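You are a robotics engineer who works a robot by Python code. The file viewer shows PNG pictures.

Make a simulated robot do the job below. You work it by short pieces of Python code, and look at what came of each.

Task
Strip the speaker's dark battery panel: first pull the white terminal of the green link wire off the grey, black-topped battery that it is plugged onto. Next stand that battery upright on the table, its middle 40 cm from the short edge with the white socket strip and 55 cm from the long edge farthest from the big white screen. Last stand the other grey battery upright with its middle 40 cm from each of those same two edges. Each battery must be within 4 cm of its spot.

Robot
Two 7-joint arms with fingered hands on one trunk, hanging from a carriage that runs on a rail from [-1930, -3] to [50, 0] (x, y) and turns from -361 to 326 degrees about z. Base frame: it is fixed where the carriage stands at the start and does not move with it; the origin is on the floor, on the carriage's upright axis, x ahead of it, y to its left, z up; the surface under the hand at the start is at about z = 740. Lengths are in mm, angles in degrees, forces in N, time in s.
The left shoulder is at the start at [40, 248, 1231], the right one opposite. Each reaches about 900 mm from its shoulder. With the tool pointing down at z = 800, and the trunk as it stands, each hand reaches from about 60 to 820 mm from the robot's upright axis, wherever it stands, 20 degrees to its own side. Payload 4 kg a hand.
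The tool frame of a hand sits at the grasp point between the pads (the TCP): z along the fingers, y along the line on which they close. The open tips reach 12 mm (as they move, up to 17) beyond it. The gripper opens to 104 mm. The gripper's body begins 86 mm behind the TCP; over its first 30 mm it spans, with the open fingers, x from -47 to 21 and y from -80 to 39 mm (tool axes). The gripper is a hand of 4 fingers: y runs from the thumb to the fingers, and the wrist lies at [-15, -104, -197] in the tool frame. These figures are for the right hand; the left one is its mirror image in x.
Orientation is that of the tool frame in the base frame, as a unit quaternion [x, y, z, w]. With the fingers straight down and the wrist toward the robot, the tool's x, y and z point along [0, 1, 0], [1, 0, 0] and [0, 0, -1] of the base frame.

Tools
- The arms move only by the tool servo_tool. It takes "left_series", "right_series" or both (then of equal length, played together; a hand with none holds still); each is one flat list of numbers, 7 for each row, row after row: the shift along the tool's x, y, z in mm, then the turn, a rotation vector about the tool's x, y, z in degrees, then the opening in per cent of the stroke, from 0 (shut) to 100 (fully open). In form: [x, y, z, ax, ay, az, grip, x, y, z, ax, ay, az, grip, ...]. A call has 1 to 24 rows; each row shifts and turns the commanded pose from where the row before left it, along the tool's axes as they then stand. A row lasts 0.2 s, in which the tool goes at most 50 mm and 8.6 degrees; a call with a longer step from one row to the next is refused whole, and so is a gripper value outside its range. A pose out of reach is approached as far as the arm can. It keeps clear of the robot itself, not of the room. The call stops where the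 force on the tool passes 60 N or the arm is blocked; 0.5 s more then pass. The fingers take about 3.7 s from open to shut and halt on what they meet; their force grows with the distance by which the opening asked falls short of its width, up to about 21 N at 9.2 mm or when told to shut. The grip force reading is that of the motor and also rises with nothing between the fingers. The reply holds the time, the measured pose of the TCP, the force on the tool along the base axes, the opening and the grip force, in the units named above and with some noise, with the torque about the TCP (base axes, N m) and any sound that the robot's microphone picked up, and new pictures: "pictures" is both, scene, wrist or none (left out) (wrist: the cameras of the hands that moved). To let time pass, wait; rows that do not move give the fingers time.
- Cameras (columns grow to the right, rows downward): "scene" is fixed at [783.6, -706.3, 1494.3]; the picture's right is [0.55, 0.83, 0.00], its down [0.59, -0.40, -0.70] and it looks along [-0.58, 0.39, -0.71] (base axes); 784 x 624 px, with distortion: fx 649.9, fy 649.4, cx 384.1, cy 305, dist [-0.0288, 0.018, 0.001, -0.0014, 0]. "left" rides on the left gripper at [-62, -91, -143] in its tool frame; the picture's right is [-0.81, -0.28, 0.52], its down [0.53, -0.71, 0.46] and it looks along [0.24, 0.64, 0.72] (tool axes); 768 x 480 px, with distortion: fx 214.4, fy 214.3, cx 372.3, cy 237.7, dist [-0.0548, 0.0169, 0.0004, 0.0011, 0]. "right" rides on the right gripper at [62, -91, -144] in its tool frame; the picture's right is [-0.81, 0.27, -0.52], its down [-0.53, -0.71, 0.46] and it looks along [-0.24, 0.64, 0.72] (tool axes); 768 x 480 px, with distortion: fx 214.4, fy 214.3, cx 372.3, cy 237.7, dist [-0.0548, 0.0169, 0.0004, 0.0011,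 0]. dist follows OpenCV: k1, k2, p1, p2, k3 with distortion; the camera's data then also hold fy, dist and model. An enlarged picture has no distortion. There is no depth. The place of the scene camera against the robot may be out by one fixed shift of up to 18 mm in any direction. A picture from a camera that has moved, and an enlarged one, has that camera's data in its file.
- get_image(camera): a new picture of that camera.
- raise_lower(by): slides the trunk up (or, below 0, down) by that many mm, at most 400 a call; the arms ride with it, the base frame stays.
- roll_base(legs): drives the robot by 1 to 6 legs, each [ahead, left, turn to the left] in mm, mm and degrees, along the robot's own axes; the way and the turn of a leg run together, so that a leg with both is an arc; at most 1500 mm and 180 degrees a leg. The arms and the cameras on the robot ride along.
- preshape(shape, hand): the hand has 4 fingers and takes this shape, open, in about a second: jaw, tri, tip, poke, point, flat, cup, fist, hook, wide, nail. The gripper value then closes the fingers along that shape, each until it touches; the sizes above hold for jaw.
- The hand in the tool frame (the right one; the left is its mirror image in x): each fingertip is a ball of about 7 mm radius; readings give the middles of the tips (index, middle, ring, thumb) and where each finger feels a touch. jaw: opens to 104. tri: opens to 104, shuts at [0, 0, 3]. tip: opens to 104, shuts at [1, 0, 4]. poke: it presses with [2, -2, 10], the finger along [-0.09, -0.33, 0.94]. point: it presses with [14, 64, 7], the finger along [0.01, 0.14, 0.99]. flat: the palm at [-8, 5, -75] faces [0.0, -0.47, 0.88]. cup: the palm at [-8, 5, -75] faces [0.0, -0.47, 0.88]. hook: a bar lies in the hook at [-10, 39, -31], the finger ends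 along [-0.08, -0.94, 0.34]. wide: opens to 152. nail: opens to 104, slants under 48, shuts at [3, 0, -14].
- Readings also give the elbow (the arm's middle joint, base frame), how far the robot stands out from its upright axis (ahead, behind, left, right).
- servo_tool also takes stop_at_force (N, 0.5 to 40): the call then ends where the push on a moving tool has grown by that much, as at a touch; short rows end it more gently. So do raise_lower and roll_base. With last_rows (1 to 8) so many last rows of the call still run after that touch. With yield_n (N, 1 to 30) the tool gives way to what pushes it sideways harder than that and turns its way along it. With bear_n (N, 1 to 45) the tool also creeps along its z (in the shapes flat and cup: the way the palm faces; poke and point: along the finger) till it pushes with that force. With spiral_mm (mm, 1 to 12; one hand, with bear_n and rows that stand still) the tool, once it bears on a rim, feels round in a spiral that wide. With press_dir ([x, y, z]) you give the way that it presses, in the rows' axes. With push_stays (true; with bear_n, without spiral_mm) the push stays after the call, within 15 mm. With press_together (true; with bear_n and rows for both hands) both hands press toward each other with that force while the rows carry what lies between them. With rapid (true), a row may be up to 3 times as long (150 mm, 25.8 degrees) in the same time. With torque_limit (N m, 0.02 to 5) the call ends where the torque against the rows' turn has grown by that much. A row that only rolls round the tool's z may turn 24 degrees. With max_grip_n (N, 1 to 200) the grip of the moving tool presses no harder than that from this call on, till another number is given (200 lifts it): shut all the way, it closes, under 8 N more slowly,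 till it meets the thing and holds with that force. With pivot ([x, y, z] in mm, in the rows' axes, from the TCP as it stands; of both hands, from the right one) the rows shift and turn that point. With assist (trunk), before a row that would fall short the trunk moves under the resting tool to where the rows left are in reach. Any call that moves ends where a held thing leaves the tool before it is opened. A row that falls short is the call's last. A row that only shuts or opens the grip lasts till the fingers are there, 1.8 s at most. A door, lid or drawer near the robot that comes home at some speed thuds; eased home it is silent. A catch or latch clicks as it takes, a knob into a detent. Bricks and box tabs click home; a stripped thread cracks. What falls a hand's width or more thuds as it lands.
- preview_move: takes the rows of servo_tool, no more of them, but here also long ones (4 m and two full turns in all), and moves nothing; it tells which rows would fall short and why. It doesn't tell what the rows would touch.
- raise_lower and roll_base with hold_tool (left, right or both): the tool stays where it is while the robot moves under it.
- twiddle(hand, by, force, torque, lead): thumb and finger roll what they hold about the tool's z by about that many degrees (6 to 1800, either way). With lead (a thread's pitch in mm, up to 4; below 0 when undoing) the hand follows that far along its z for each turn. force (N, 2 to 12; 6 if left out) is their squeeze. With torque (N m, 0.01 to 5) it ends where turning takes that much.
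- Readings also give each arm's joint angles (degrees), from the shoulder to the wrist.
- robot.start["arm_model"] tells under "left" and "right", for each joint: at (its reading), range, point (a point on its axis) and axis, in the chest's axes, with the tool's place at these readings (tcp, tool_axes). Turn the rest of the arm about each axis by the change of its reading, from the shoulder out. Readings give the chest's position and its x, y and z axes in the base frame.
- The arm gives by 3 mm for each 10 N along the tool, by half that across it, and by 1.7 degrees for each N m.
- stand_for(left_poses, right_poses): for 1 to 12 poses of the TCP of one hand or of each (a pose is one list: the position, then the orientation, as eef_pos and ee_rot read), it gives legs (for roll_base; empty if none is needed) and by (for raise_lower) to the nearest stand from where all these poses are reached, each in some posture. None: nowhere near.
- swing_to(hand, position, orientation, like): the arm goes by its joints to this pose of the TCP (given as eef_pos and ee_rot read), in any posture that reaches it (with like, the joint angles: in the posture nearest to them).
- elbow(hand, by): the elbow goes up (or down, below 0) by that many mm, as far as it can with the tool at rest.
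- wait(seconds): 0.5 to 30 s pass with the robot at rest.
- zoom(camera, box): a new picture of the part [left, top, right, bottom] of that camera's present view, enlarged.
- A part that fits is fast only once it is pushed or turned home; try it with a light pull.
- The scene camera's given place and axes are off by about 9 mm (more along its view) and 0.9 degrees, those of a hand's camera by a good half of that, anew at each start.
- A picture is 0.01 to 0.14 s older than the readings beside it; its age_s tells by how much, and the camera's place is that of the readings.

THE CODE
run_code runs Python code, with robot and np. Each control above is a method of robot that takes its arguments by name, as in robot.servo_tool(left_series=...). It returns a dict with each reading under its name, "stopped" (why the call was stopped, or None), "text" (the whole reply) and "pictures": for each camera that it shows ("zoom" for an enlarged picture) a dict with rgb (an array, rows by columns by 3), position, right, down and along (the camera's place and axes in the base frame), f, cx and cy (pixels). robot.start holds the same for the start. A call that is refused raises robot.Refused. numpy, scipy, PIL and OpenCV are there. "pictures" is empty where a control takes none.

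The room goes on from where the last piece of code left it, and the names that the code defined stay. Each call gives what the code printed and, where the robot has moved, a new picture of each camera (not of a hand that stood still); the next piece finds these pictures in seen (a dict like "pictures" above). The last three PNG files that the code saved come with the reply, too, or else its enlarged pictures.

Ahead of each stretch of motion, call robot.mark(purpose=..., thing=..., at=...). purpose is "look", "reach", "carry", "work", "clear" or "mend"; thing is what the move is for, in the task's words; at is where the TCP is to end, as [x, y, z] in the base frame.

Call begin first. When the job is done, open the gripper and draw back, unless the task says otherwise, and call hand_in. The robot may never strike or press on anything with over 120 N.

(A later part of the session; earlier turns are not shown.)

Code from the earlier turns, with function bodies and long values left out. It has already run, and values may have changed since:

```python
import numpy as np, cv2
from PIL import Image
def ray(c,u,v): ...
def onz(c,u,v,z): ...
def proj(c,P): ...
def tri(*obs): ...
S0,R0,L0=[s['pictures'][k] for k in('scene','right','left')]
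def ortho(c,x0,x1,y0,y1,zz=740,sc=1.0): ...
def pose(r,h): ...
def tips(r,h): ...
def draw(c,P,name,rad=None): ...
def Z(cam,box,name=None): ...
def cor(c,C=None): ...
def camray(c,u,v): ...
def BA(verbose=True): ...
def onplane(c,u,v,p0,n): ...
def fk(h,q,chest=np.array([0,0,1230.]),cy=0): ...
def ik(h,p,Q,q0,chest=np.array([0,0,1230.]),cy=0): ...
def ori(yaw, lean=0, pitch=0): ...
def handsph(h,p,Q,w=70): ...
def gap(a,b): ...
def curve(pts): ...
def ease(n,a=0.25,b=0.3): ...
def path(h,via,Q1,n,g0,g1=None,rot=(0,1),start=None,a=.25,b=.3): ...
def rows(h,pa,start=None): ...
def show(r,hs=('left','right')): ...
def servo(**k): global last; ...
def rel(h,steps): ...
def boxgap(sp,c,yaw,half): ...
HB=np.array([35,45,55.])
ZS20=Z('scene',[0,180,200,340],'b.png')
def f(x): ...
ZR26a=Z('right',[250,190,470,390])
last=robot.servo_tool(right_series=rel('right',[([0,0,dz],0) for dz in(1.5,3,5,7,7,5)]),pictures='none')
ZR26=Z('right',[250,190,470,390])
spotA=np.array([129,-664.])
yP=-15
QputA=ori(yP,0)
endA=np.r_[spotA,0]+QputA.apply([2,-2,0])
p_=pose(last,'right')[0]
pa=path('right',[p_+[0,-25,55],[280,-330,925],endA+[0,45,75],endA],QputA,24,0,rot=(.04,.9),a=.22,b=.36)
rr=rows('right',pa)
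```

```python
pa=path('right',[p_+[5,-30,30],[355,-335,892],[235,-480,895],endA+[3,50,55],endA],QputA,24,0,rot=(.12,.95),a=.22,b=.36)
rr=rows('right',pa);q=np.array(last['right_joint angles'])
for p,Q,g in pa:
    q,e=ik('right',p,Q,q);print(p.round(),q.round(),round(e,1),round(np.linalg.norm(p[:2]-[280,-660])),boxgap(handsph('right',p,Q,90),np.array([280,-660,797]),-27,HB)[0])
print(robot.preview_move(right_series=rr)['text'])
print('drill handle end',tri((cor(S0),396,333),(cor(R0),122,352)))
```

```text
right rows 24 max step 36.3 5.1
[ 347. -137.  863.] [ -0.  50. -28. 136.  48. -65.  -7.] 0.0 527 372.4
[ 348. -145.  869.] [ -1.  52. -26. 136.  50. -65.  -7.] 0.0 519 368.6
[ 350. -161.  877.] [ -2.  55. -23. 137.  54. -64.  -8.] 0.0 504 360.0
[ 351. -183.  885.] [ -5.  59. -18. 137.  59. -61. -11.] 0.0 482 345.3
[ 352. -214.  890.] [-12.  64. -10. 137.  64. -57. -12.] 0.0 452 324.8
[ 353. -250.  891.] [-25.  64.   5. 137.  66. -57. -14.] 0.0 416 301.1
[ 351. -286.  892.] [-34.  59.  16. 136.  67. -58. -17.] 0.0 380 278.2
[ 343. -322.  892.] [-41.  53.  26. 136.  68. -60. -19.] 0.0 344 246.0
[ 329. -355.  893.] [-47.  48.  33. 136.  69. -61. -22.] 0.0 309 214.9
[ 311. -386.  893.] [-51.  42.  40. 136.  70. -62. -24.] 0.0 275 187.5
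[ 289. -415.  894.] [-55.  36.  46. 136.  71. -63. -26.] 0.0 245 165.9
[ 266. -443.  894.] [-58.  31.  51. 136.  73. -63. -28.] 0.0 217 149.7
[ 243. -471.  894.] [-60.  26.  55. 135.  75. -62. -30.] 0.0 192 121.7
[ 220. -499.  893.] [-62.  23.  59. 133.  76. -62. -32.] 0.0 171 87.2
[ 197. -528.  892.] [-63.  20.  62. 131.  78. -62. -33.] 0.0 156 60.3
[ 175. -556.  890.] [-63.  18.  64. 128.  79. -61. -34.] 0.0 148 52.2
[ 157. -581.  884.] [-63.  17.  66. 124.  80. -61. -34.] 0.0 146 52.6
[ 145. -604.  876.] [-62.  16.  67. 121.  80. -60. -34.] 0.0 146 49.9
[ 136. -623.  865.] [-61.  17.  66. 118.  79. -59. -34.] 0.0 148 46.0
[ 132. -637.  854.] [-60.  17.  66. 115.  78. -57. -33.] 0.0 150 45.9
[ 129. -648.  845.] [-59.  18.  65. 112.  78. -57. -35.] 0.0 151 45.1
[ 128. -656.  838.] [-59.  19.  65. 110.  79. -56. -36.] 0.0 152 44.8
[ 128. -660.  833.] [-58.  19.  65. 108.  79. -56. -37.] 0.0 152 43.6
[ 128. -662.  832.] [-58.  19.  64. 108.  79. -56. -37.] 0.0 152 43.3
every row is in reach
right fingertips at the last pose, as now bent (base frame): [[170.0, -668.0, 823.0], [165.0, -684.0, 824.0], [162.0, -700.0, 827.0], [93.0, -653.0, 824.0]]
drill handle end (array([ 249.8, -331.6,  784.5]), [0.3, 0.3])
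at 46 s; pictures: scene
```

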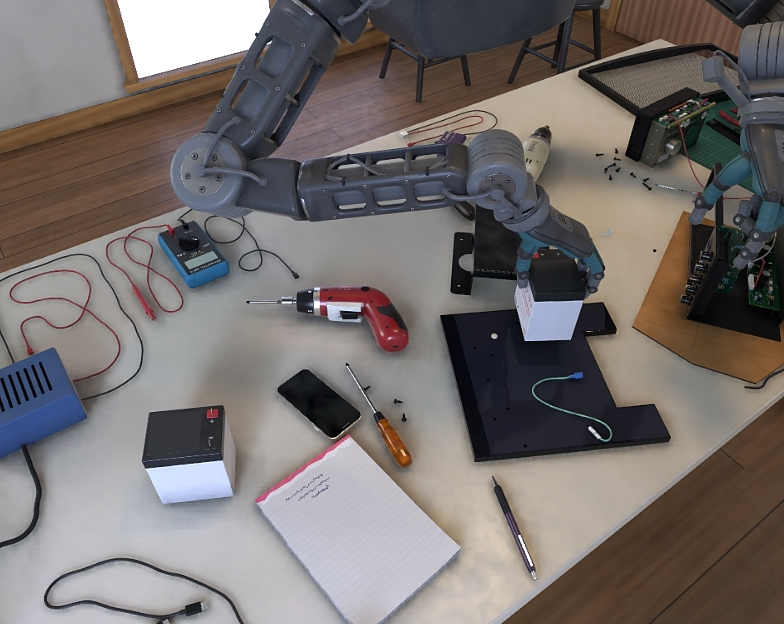

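```python
ZS27=Z('scene',[0,290,260,520]);c_=cor(ZS27)
im=ortho(c_,0,400,-830,-530,744,2.0)
for yy,sp,col in[(-15,[129,-664],(255,0,0)),(0,[133,-662],(0,160,0))]:
    Q=ori(yy);pts=np.array([np.r_[sp,0]+Q.apply([a*45,b*35,0]) for a,b in[(1,1),(1,-1),(-1,-1),(-1,1)]])
    cv2.polylines(im,[np.stack([(-530-pts[:,1])*2,(400-pts[:,0])*2],1).astype(np.int32)],True,col,1)
Image.fromarray(im).save('a.png');Image.fromarray(ZS27['rgb']).save('b.png')
```

```text
at 46 s; pictures: a.png, b.png
```

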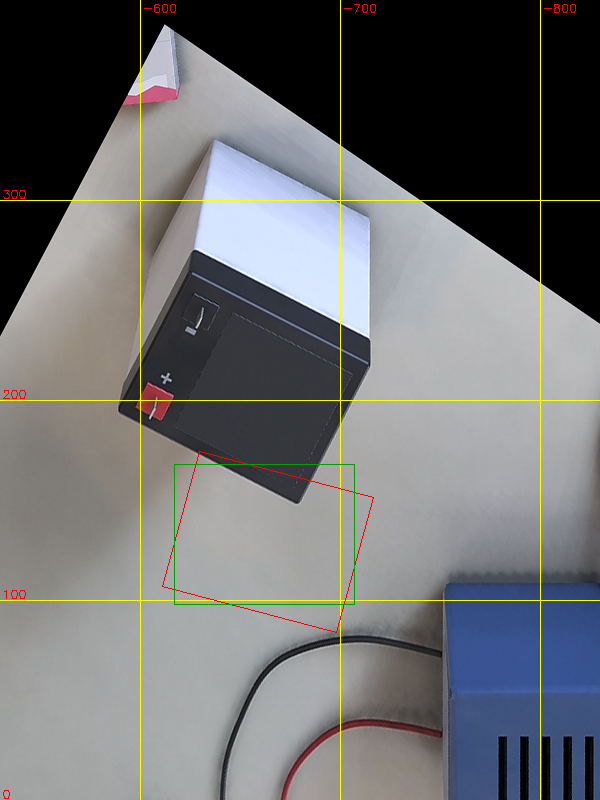

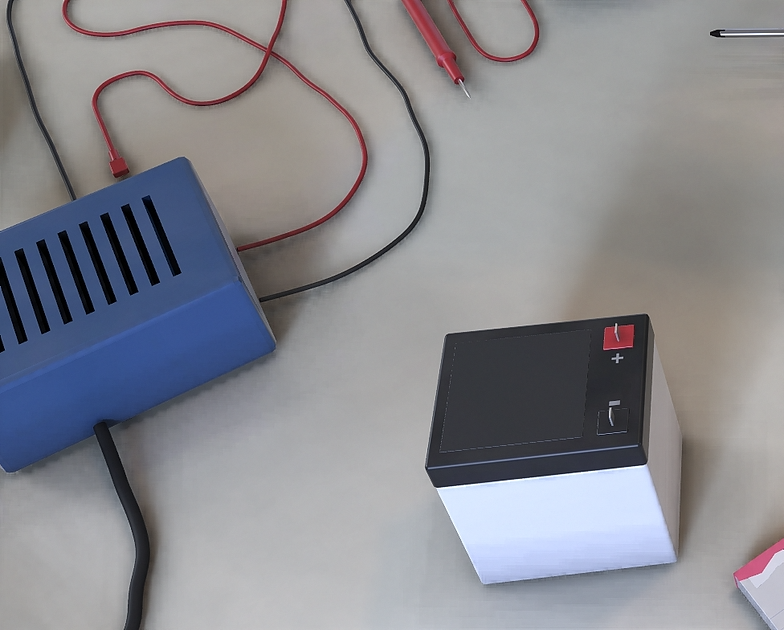

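```python
spotA=np.array([132,-662.]);QputA=ori(0,0)
endA=np.r_[spotA,0]+QputA.apply([2,-2,0]);endA[2]=820.5+10
pa=path('right',[p_+[5,-30,30],[358,-335,890],[238,-485,892],endA+[3,50,55],endA],QputA,24,0,rot=(.12,.95),a=.22,b=.36)
rr=rows('right',pa);pv=robot.preview_move(right_series=rr)['text'];print(pv)
print([round(np.linalg.norm(p[:2]-[280,-660])) for p,Q,g in pa[-11:]],[boxgap(handsph('right',p,Q,90),np.array([280,-660,797]),-27,HB)[0] for p,Q,g in pa[-10:]])
if pv.startswith('every row'):
    robot.mark(purpose='carry',thing='other grey battery',at=[130,-660,821])
    last=robot.servo_tool(right_series=rr,pictures='none');show(last,('right',));r15=last
    ZS28=Z('scene',[30,270,290,510],'b.png');ZR28=Z('right',[250,190,490,420],'c.png')
```

```text
right rows 24 max step 36.2 4.0
every row is in reach
right fingertips at the last pose, as now bent (base frame): [[172.0, -655.0, 823.0], [172.0, -672.0, 824.0], [173.0, -688.0, 826.0], [94.0, -660.0, 824.0]]
[169, 153, 145, 143, 144, 146, 148, 149, 150, 150, 150] [66.0, 50.6, 49.9, 47.0, 42.6, 38.9, 37.7, 37.9, 38.4, 37.7]
stopped: None
time_s: 51.6
right_eef_pos: [131.2, -662.2, 828.1]
right_ee_rot: [0.705, 0.709, 0.003, -0.001]
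right_ft_force: [0.2, -1.0, -14.1]
right_moment: [0.04, 0.06, 0.04]
right_grip_width: 64.0
right_grasp_force: 20.8
right_shape: jaw
right_fingertips: [[5.6, 41.5, 4.9], [-11.3, 41.1, 4.3], [-28.3, 41.8, 0.2], [0.3, -38.4, 3.0]]
right_touch: [[5.0, 36.1, 5.3], [-11.8, 35.6, 4.6], [-28.1, 37.4, 0.1], [0.0, -32.7, 2.4]]
right_joint angles: [-46.1, 19.6, 68.6, 101.0, 79.9, -72.9, -56.8]
right_elbow: [-166.8, -384.0, 1018.2]
right joints allow a turn about the tool's z of: [290.0, -140.0]
chest position: [-0.1, 1.9, 1230.2]
at 52 s; pictures: scene, right, b.png, c.png
```

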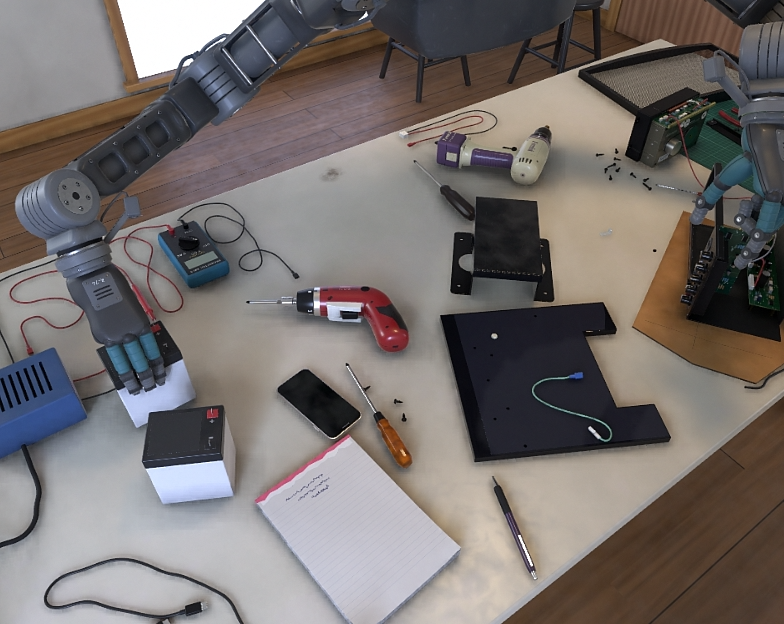

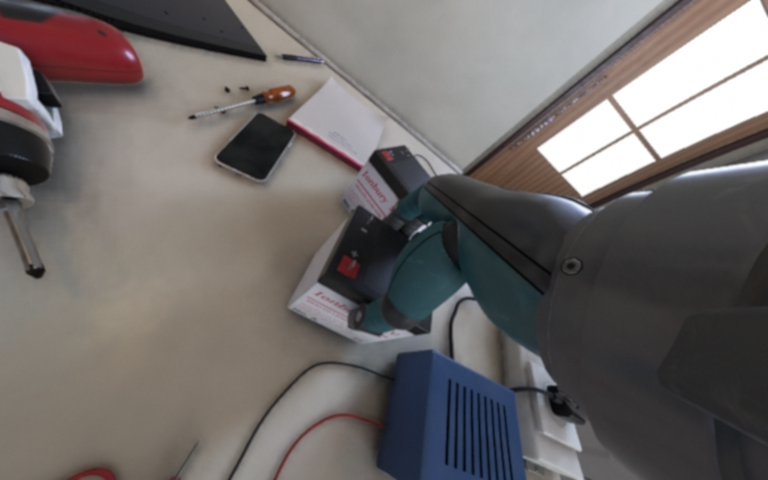

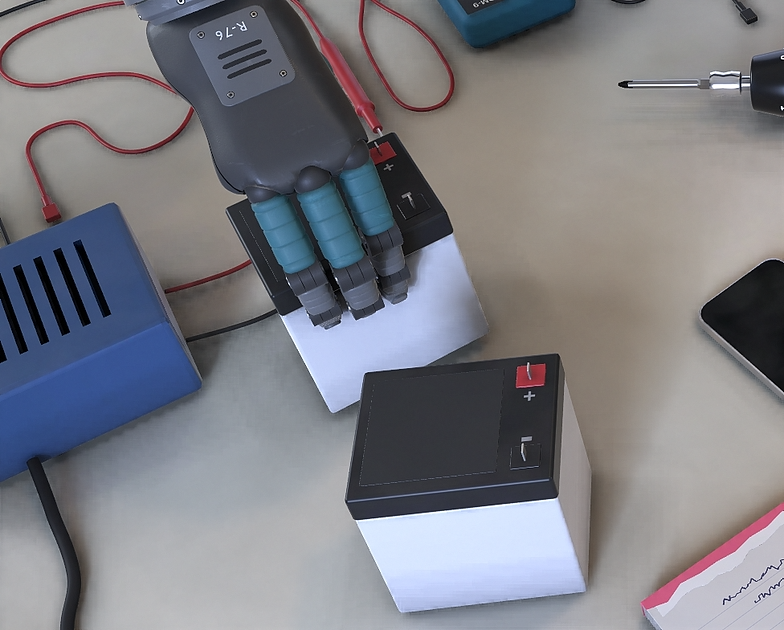

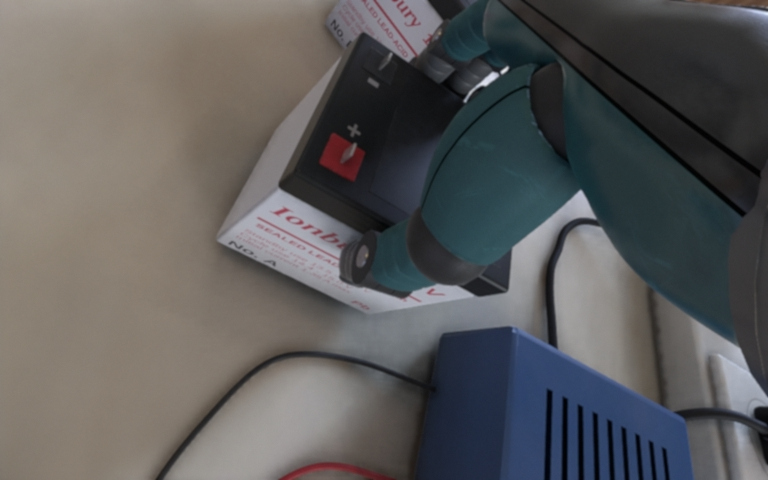

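```python
last=robot.servo_tool(right_series=rel('right',[([0,0,-d],0) for d in(3,2.5,2,2,1.5,1.5,1.5,1.5)]),stop_at_force=13,pictures='none');show(last,('right',));r16=last
```

```text
stopped: None
time_s: 53.6
right_eef_pos: [131.3, -660.7, 817.0]
right_ee_rot: [0.705, 0.71, 0.002, 0.001]
right_ft_force: [-0.1, 1.6, -2.8]
right_moment: [-0.05, 0.03, 0.03]
right_grip_width: 63.5
right_grasp_force: 20.7
right_shape: jaw
right_fingertips: [[5.5, 39.9, 4.5], [-9.6, 41.3, 4.4], [-28.3, 41.8, 0.2], [0.3, -38.4, 3.0]]
right_touch: [[5.4, 35.7, 5.3], [-9.4, 35.6, 4.1], [-28.0, 35.7, -0.4], [-0.1, -32.7, 3.7]]
right_joint angles: [-45.6, 19.0, 67.7, 100.1, 79.5, -72.0, -58.1]
right_elbow: [-165.4, -380.1, 1015.7]
right joints allow a turn about the tool's z of: [290.0, -140.0]
chest position: [-0.0, 1.5, 1230.3]
at 54 s; pictures: scene, right
```

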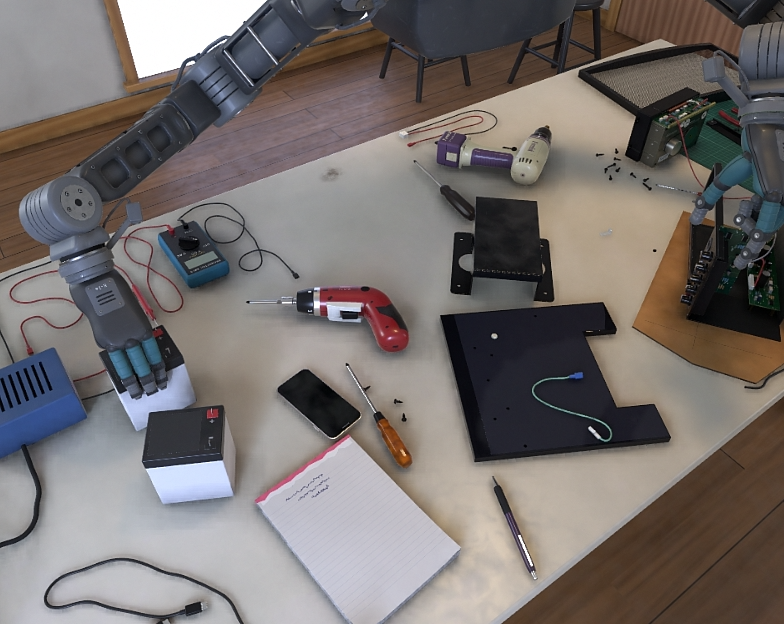

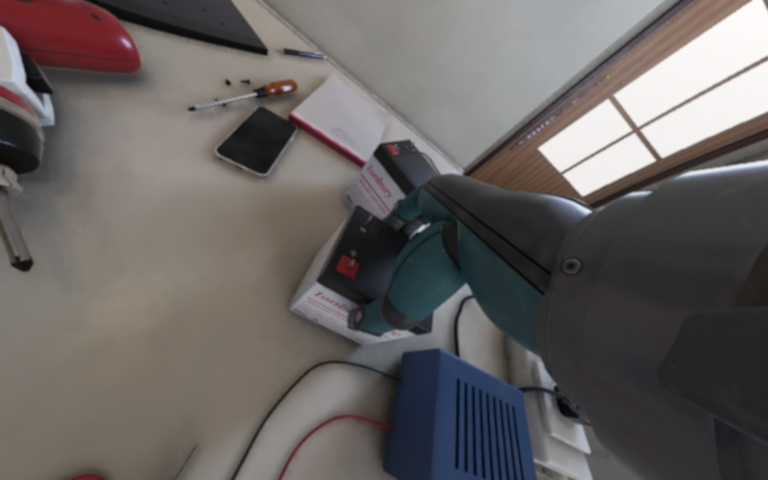

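```python
p16=pose(last,'right')[0]
rr=rel('right',[([0,0,0],84),([0,0,7],84),([0,0,15],84),([0,0,24],88),([0,0,28],92),([0,0,28],96),([0,0,22],100),([0,0,12],100),([0,0,4],100)])
pv=robot.preview_move(right_series=rr)['text'];print(pv)
if pv.startswith('every row'):
    robot.mark(purpose='clear',thing='other grey battery',at=[float(x) for x in (p16+[0,0,140]).round()])
    last=robot.servo_tool(right_series=rr,pictures='both');show(last);r17=last
    ZS29=Z('scene',[60,300,290,510],'b.png');ZR29=Z('right',[270,240,590,480],'c.png');ZS30=Z('scene',[430,290,680,480],'a.png')
```

```text
every row is in reach
right fingertips at the last pose, as now bent (base frame): [[171.0, -657.0, 947.0], [172.0, -672.0, 948.0], [173.0, -690.0, 952.0], [93.0, -662.0, 949.0]]
stopped: None
time_s: 58.0
left_eef_pos: [494.9, -17.5, 985.2]
left_ee_rot: [0.794, 0.582, -0.14, 0.102]
left_ft_force: [0.3, -0.5, 0.4]
left_moment: [-0.03, 0.02, 0.03]
left_grip_width: 74.5
left_grasp_force: 0.1
left_shape: tip
left_fingertips: [[0.1, 42.9, 3.6], [8.4, -3.9, -47.2], [24.9, -7.7, -55.0], [-0.1, -43.8, 2.5]]
left_joint angles: [56.2, 34.0, -64.3, 114.9, 46.3, -69.3, 61.7]
left_elbow: [282.3, 405.9, 1080.7]
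right_eef_pos: [131.8, -662.6, 953.2]
right_ee_rot: [0.705, 0.71, 0.002, 0.0]
right_ft_force: [0.4, 0.6, -0.1]
right_moment: [0.0, -0.01, 0.01]
right_grip_width: 99.0
right_grasp_force: 0.0
right_shape: jaw
right_fingertips: [[5.8, 59.0, 2.7], [-11.0, 58.7, 3.3], [-28.3, 59.6, -0.6], [0.1, -59.4, 1.4]]
right_joint angles: [-49.7, 24.1, 81.8, 110.1, 85.2, -84.8, -45.4]
right_elbow: [-172.0, -409.7, 1043.1]
right joints allow a turn about the tool's z of: [120.0, -90.0]
chest position: [0.3, 0.2, 1230.4]
at 58 s; pictures: scene, right, b.png, c.png, a.png
```

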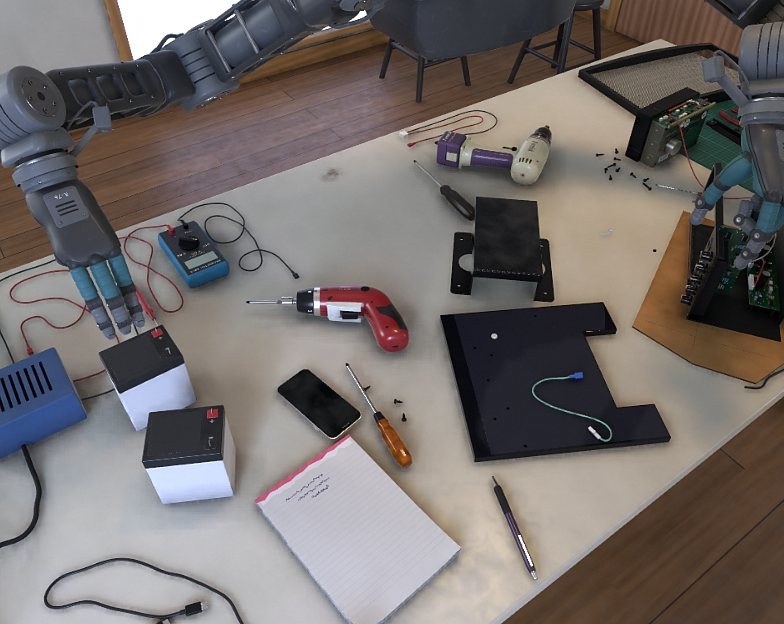

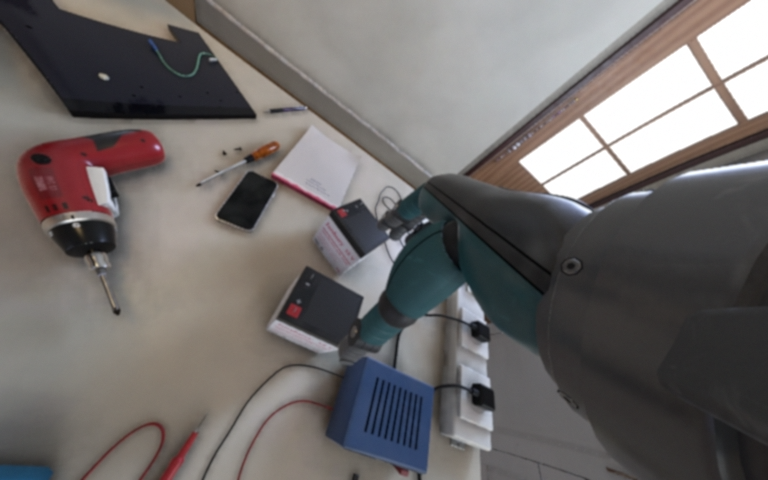

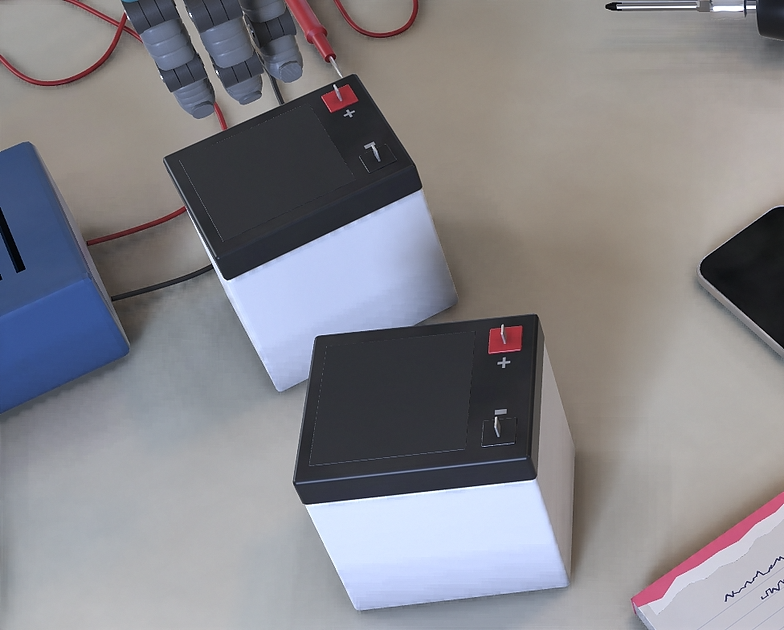

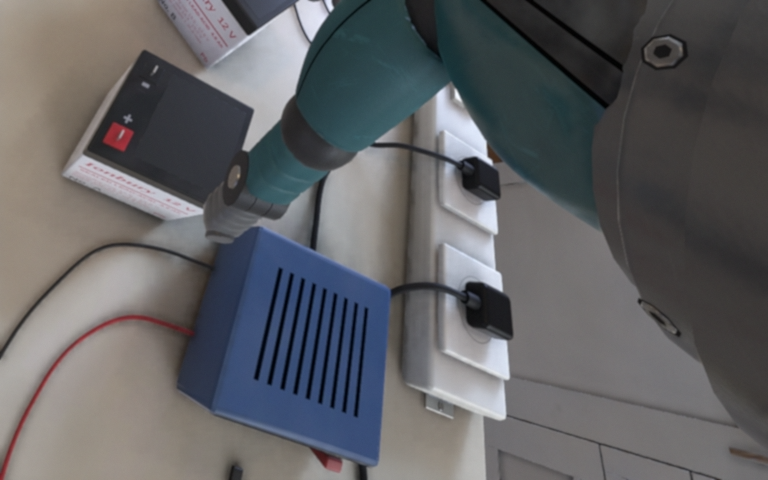

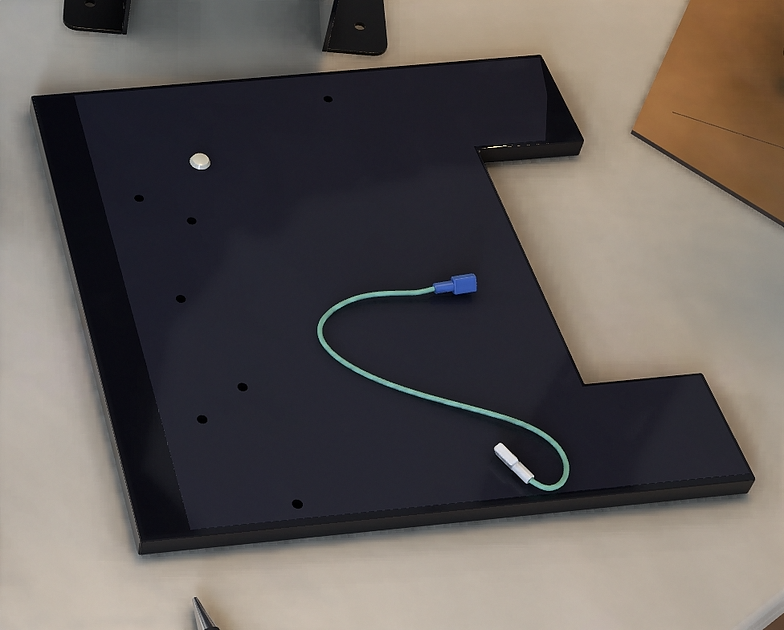

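```python
c_=cor(ZS29);zt=742.5
A_=np.mean([onz(c_,*p,zt+100) for p in[(164,157),(356,73),(417,167),(222,258)]],0)
B_=np.mean([onz(c_,*p,zt+100) for p in[(314,336),(538,314),(532,458),(293,482)]],0)
xf=np.mean([onz(cor(ZS20),*p,zt)[0] for p in[(0,367),(400,225)]]);ye=np.mean([onz(cor(ZR29),*p,zt)[1] for p in[(485,425),(486,475)]])
print('edges',xf,ye)
print('B',B_,'from socket edge',B_[1]-ye,'from far long edge',B_[0]-xf)
print('A',A_,'from socket edge',A_[1]-ye,'from far long edge',A_[0]-xf)
A2_=np.mean([onz(cor(ZR29),*p,zt+100) for p in[(84,151),(254,109)]],0);print('A by hand camera',A2_,A2_[1]-ye)
now=r17['pictures']['scene']['rgb']
Image.fromarray(((S0['rgb'].astype(int)+now)//2).astype(np.uint8)).save('a.png')
```

```text
edges -275.7671908272014 -1064.485555861846
B [ 280.594 -659.967  842.5  ] from socket edge 404.518116539047 from far long edge 556.3613150046367
A [ 134.758 -659.321  842.5  ] from socket edge 405.16466779437883 from far long edge 410.52528017616845
A by hand camera [ 131.525 -660.215  842.5  ] 404.27095124988284
at 58 s; pictures: a.png
```

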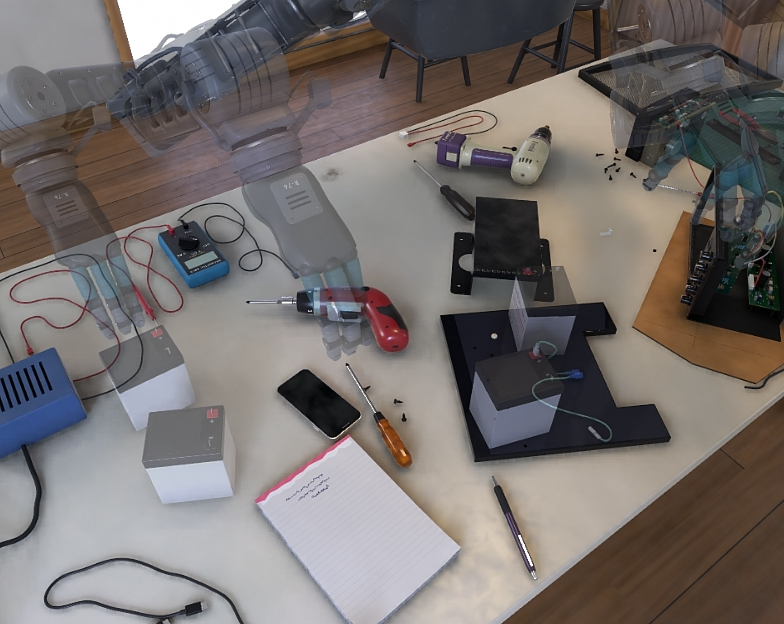

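Request:
hand_in()

```text
Handed in.
```

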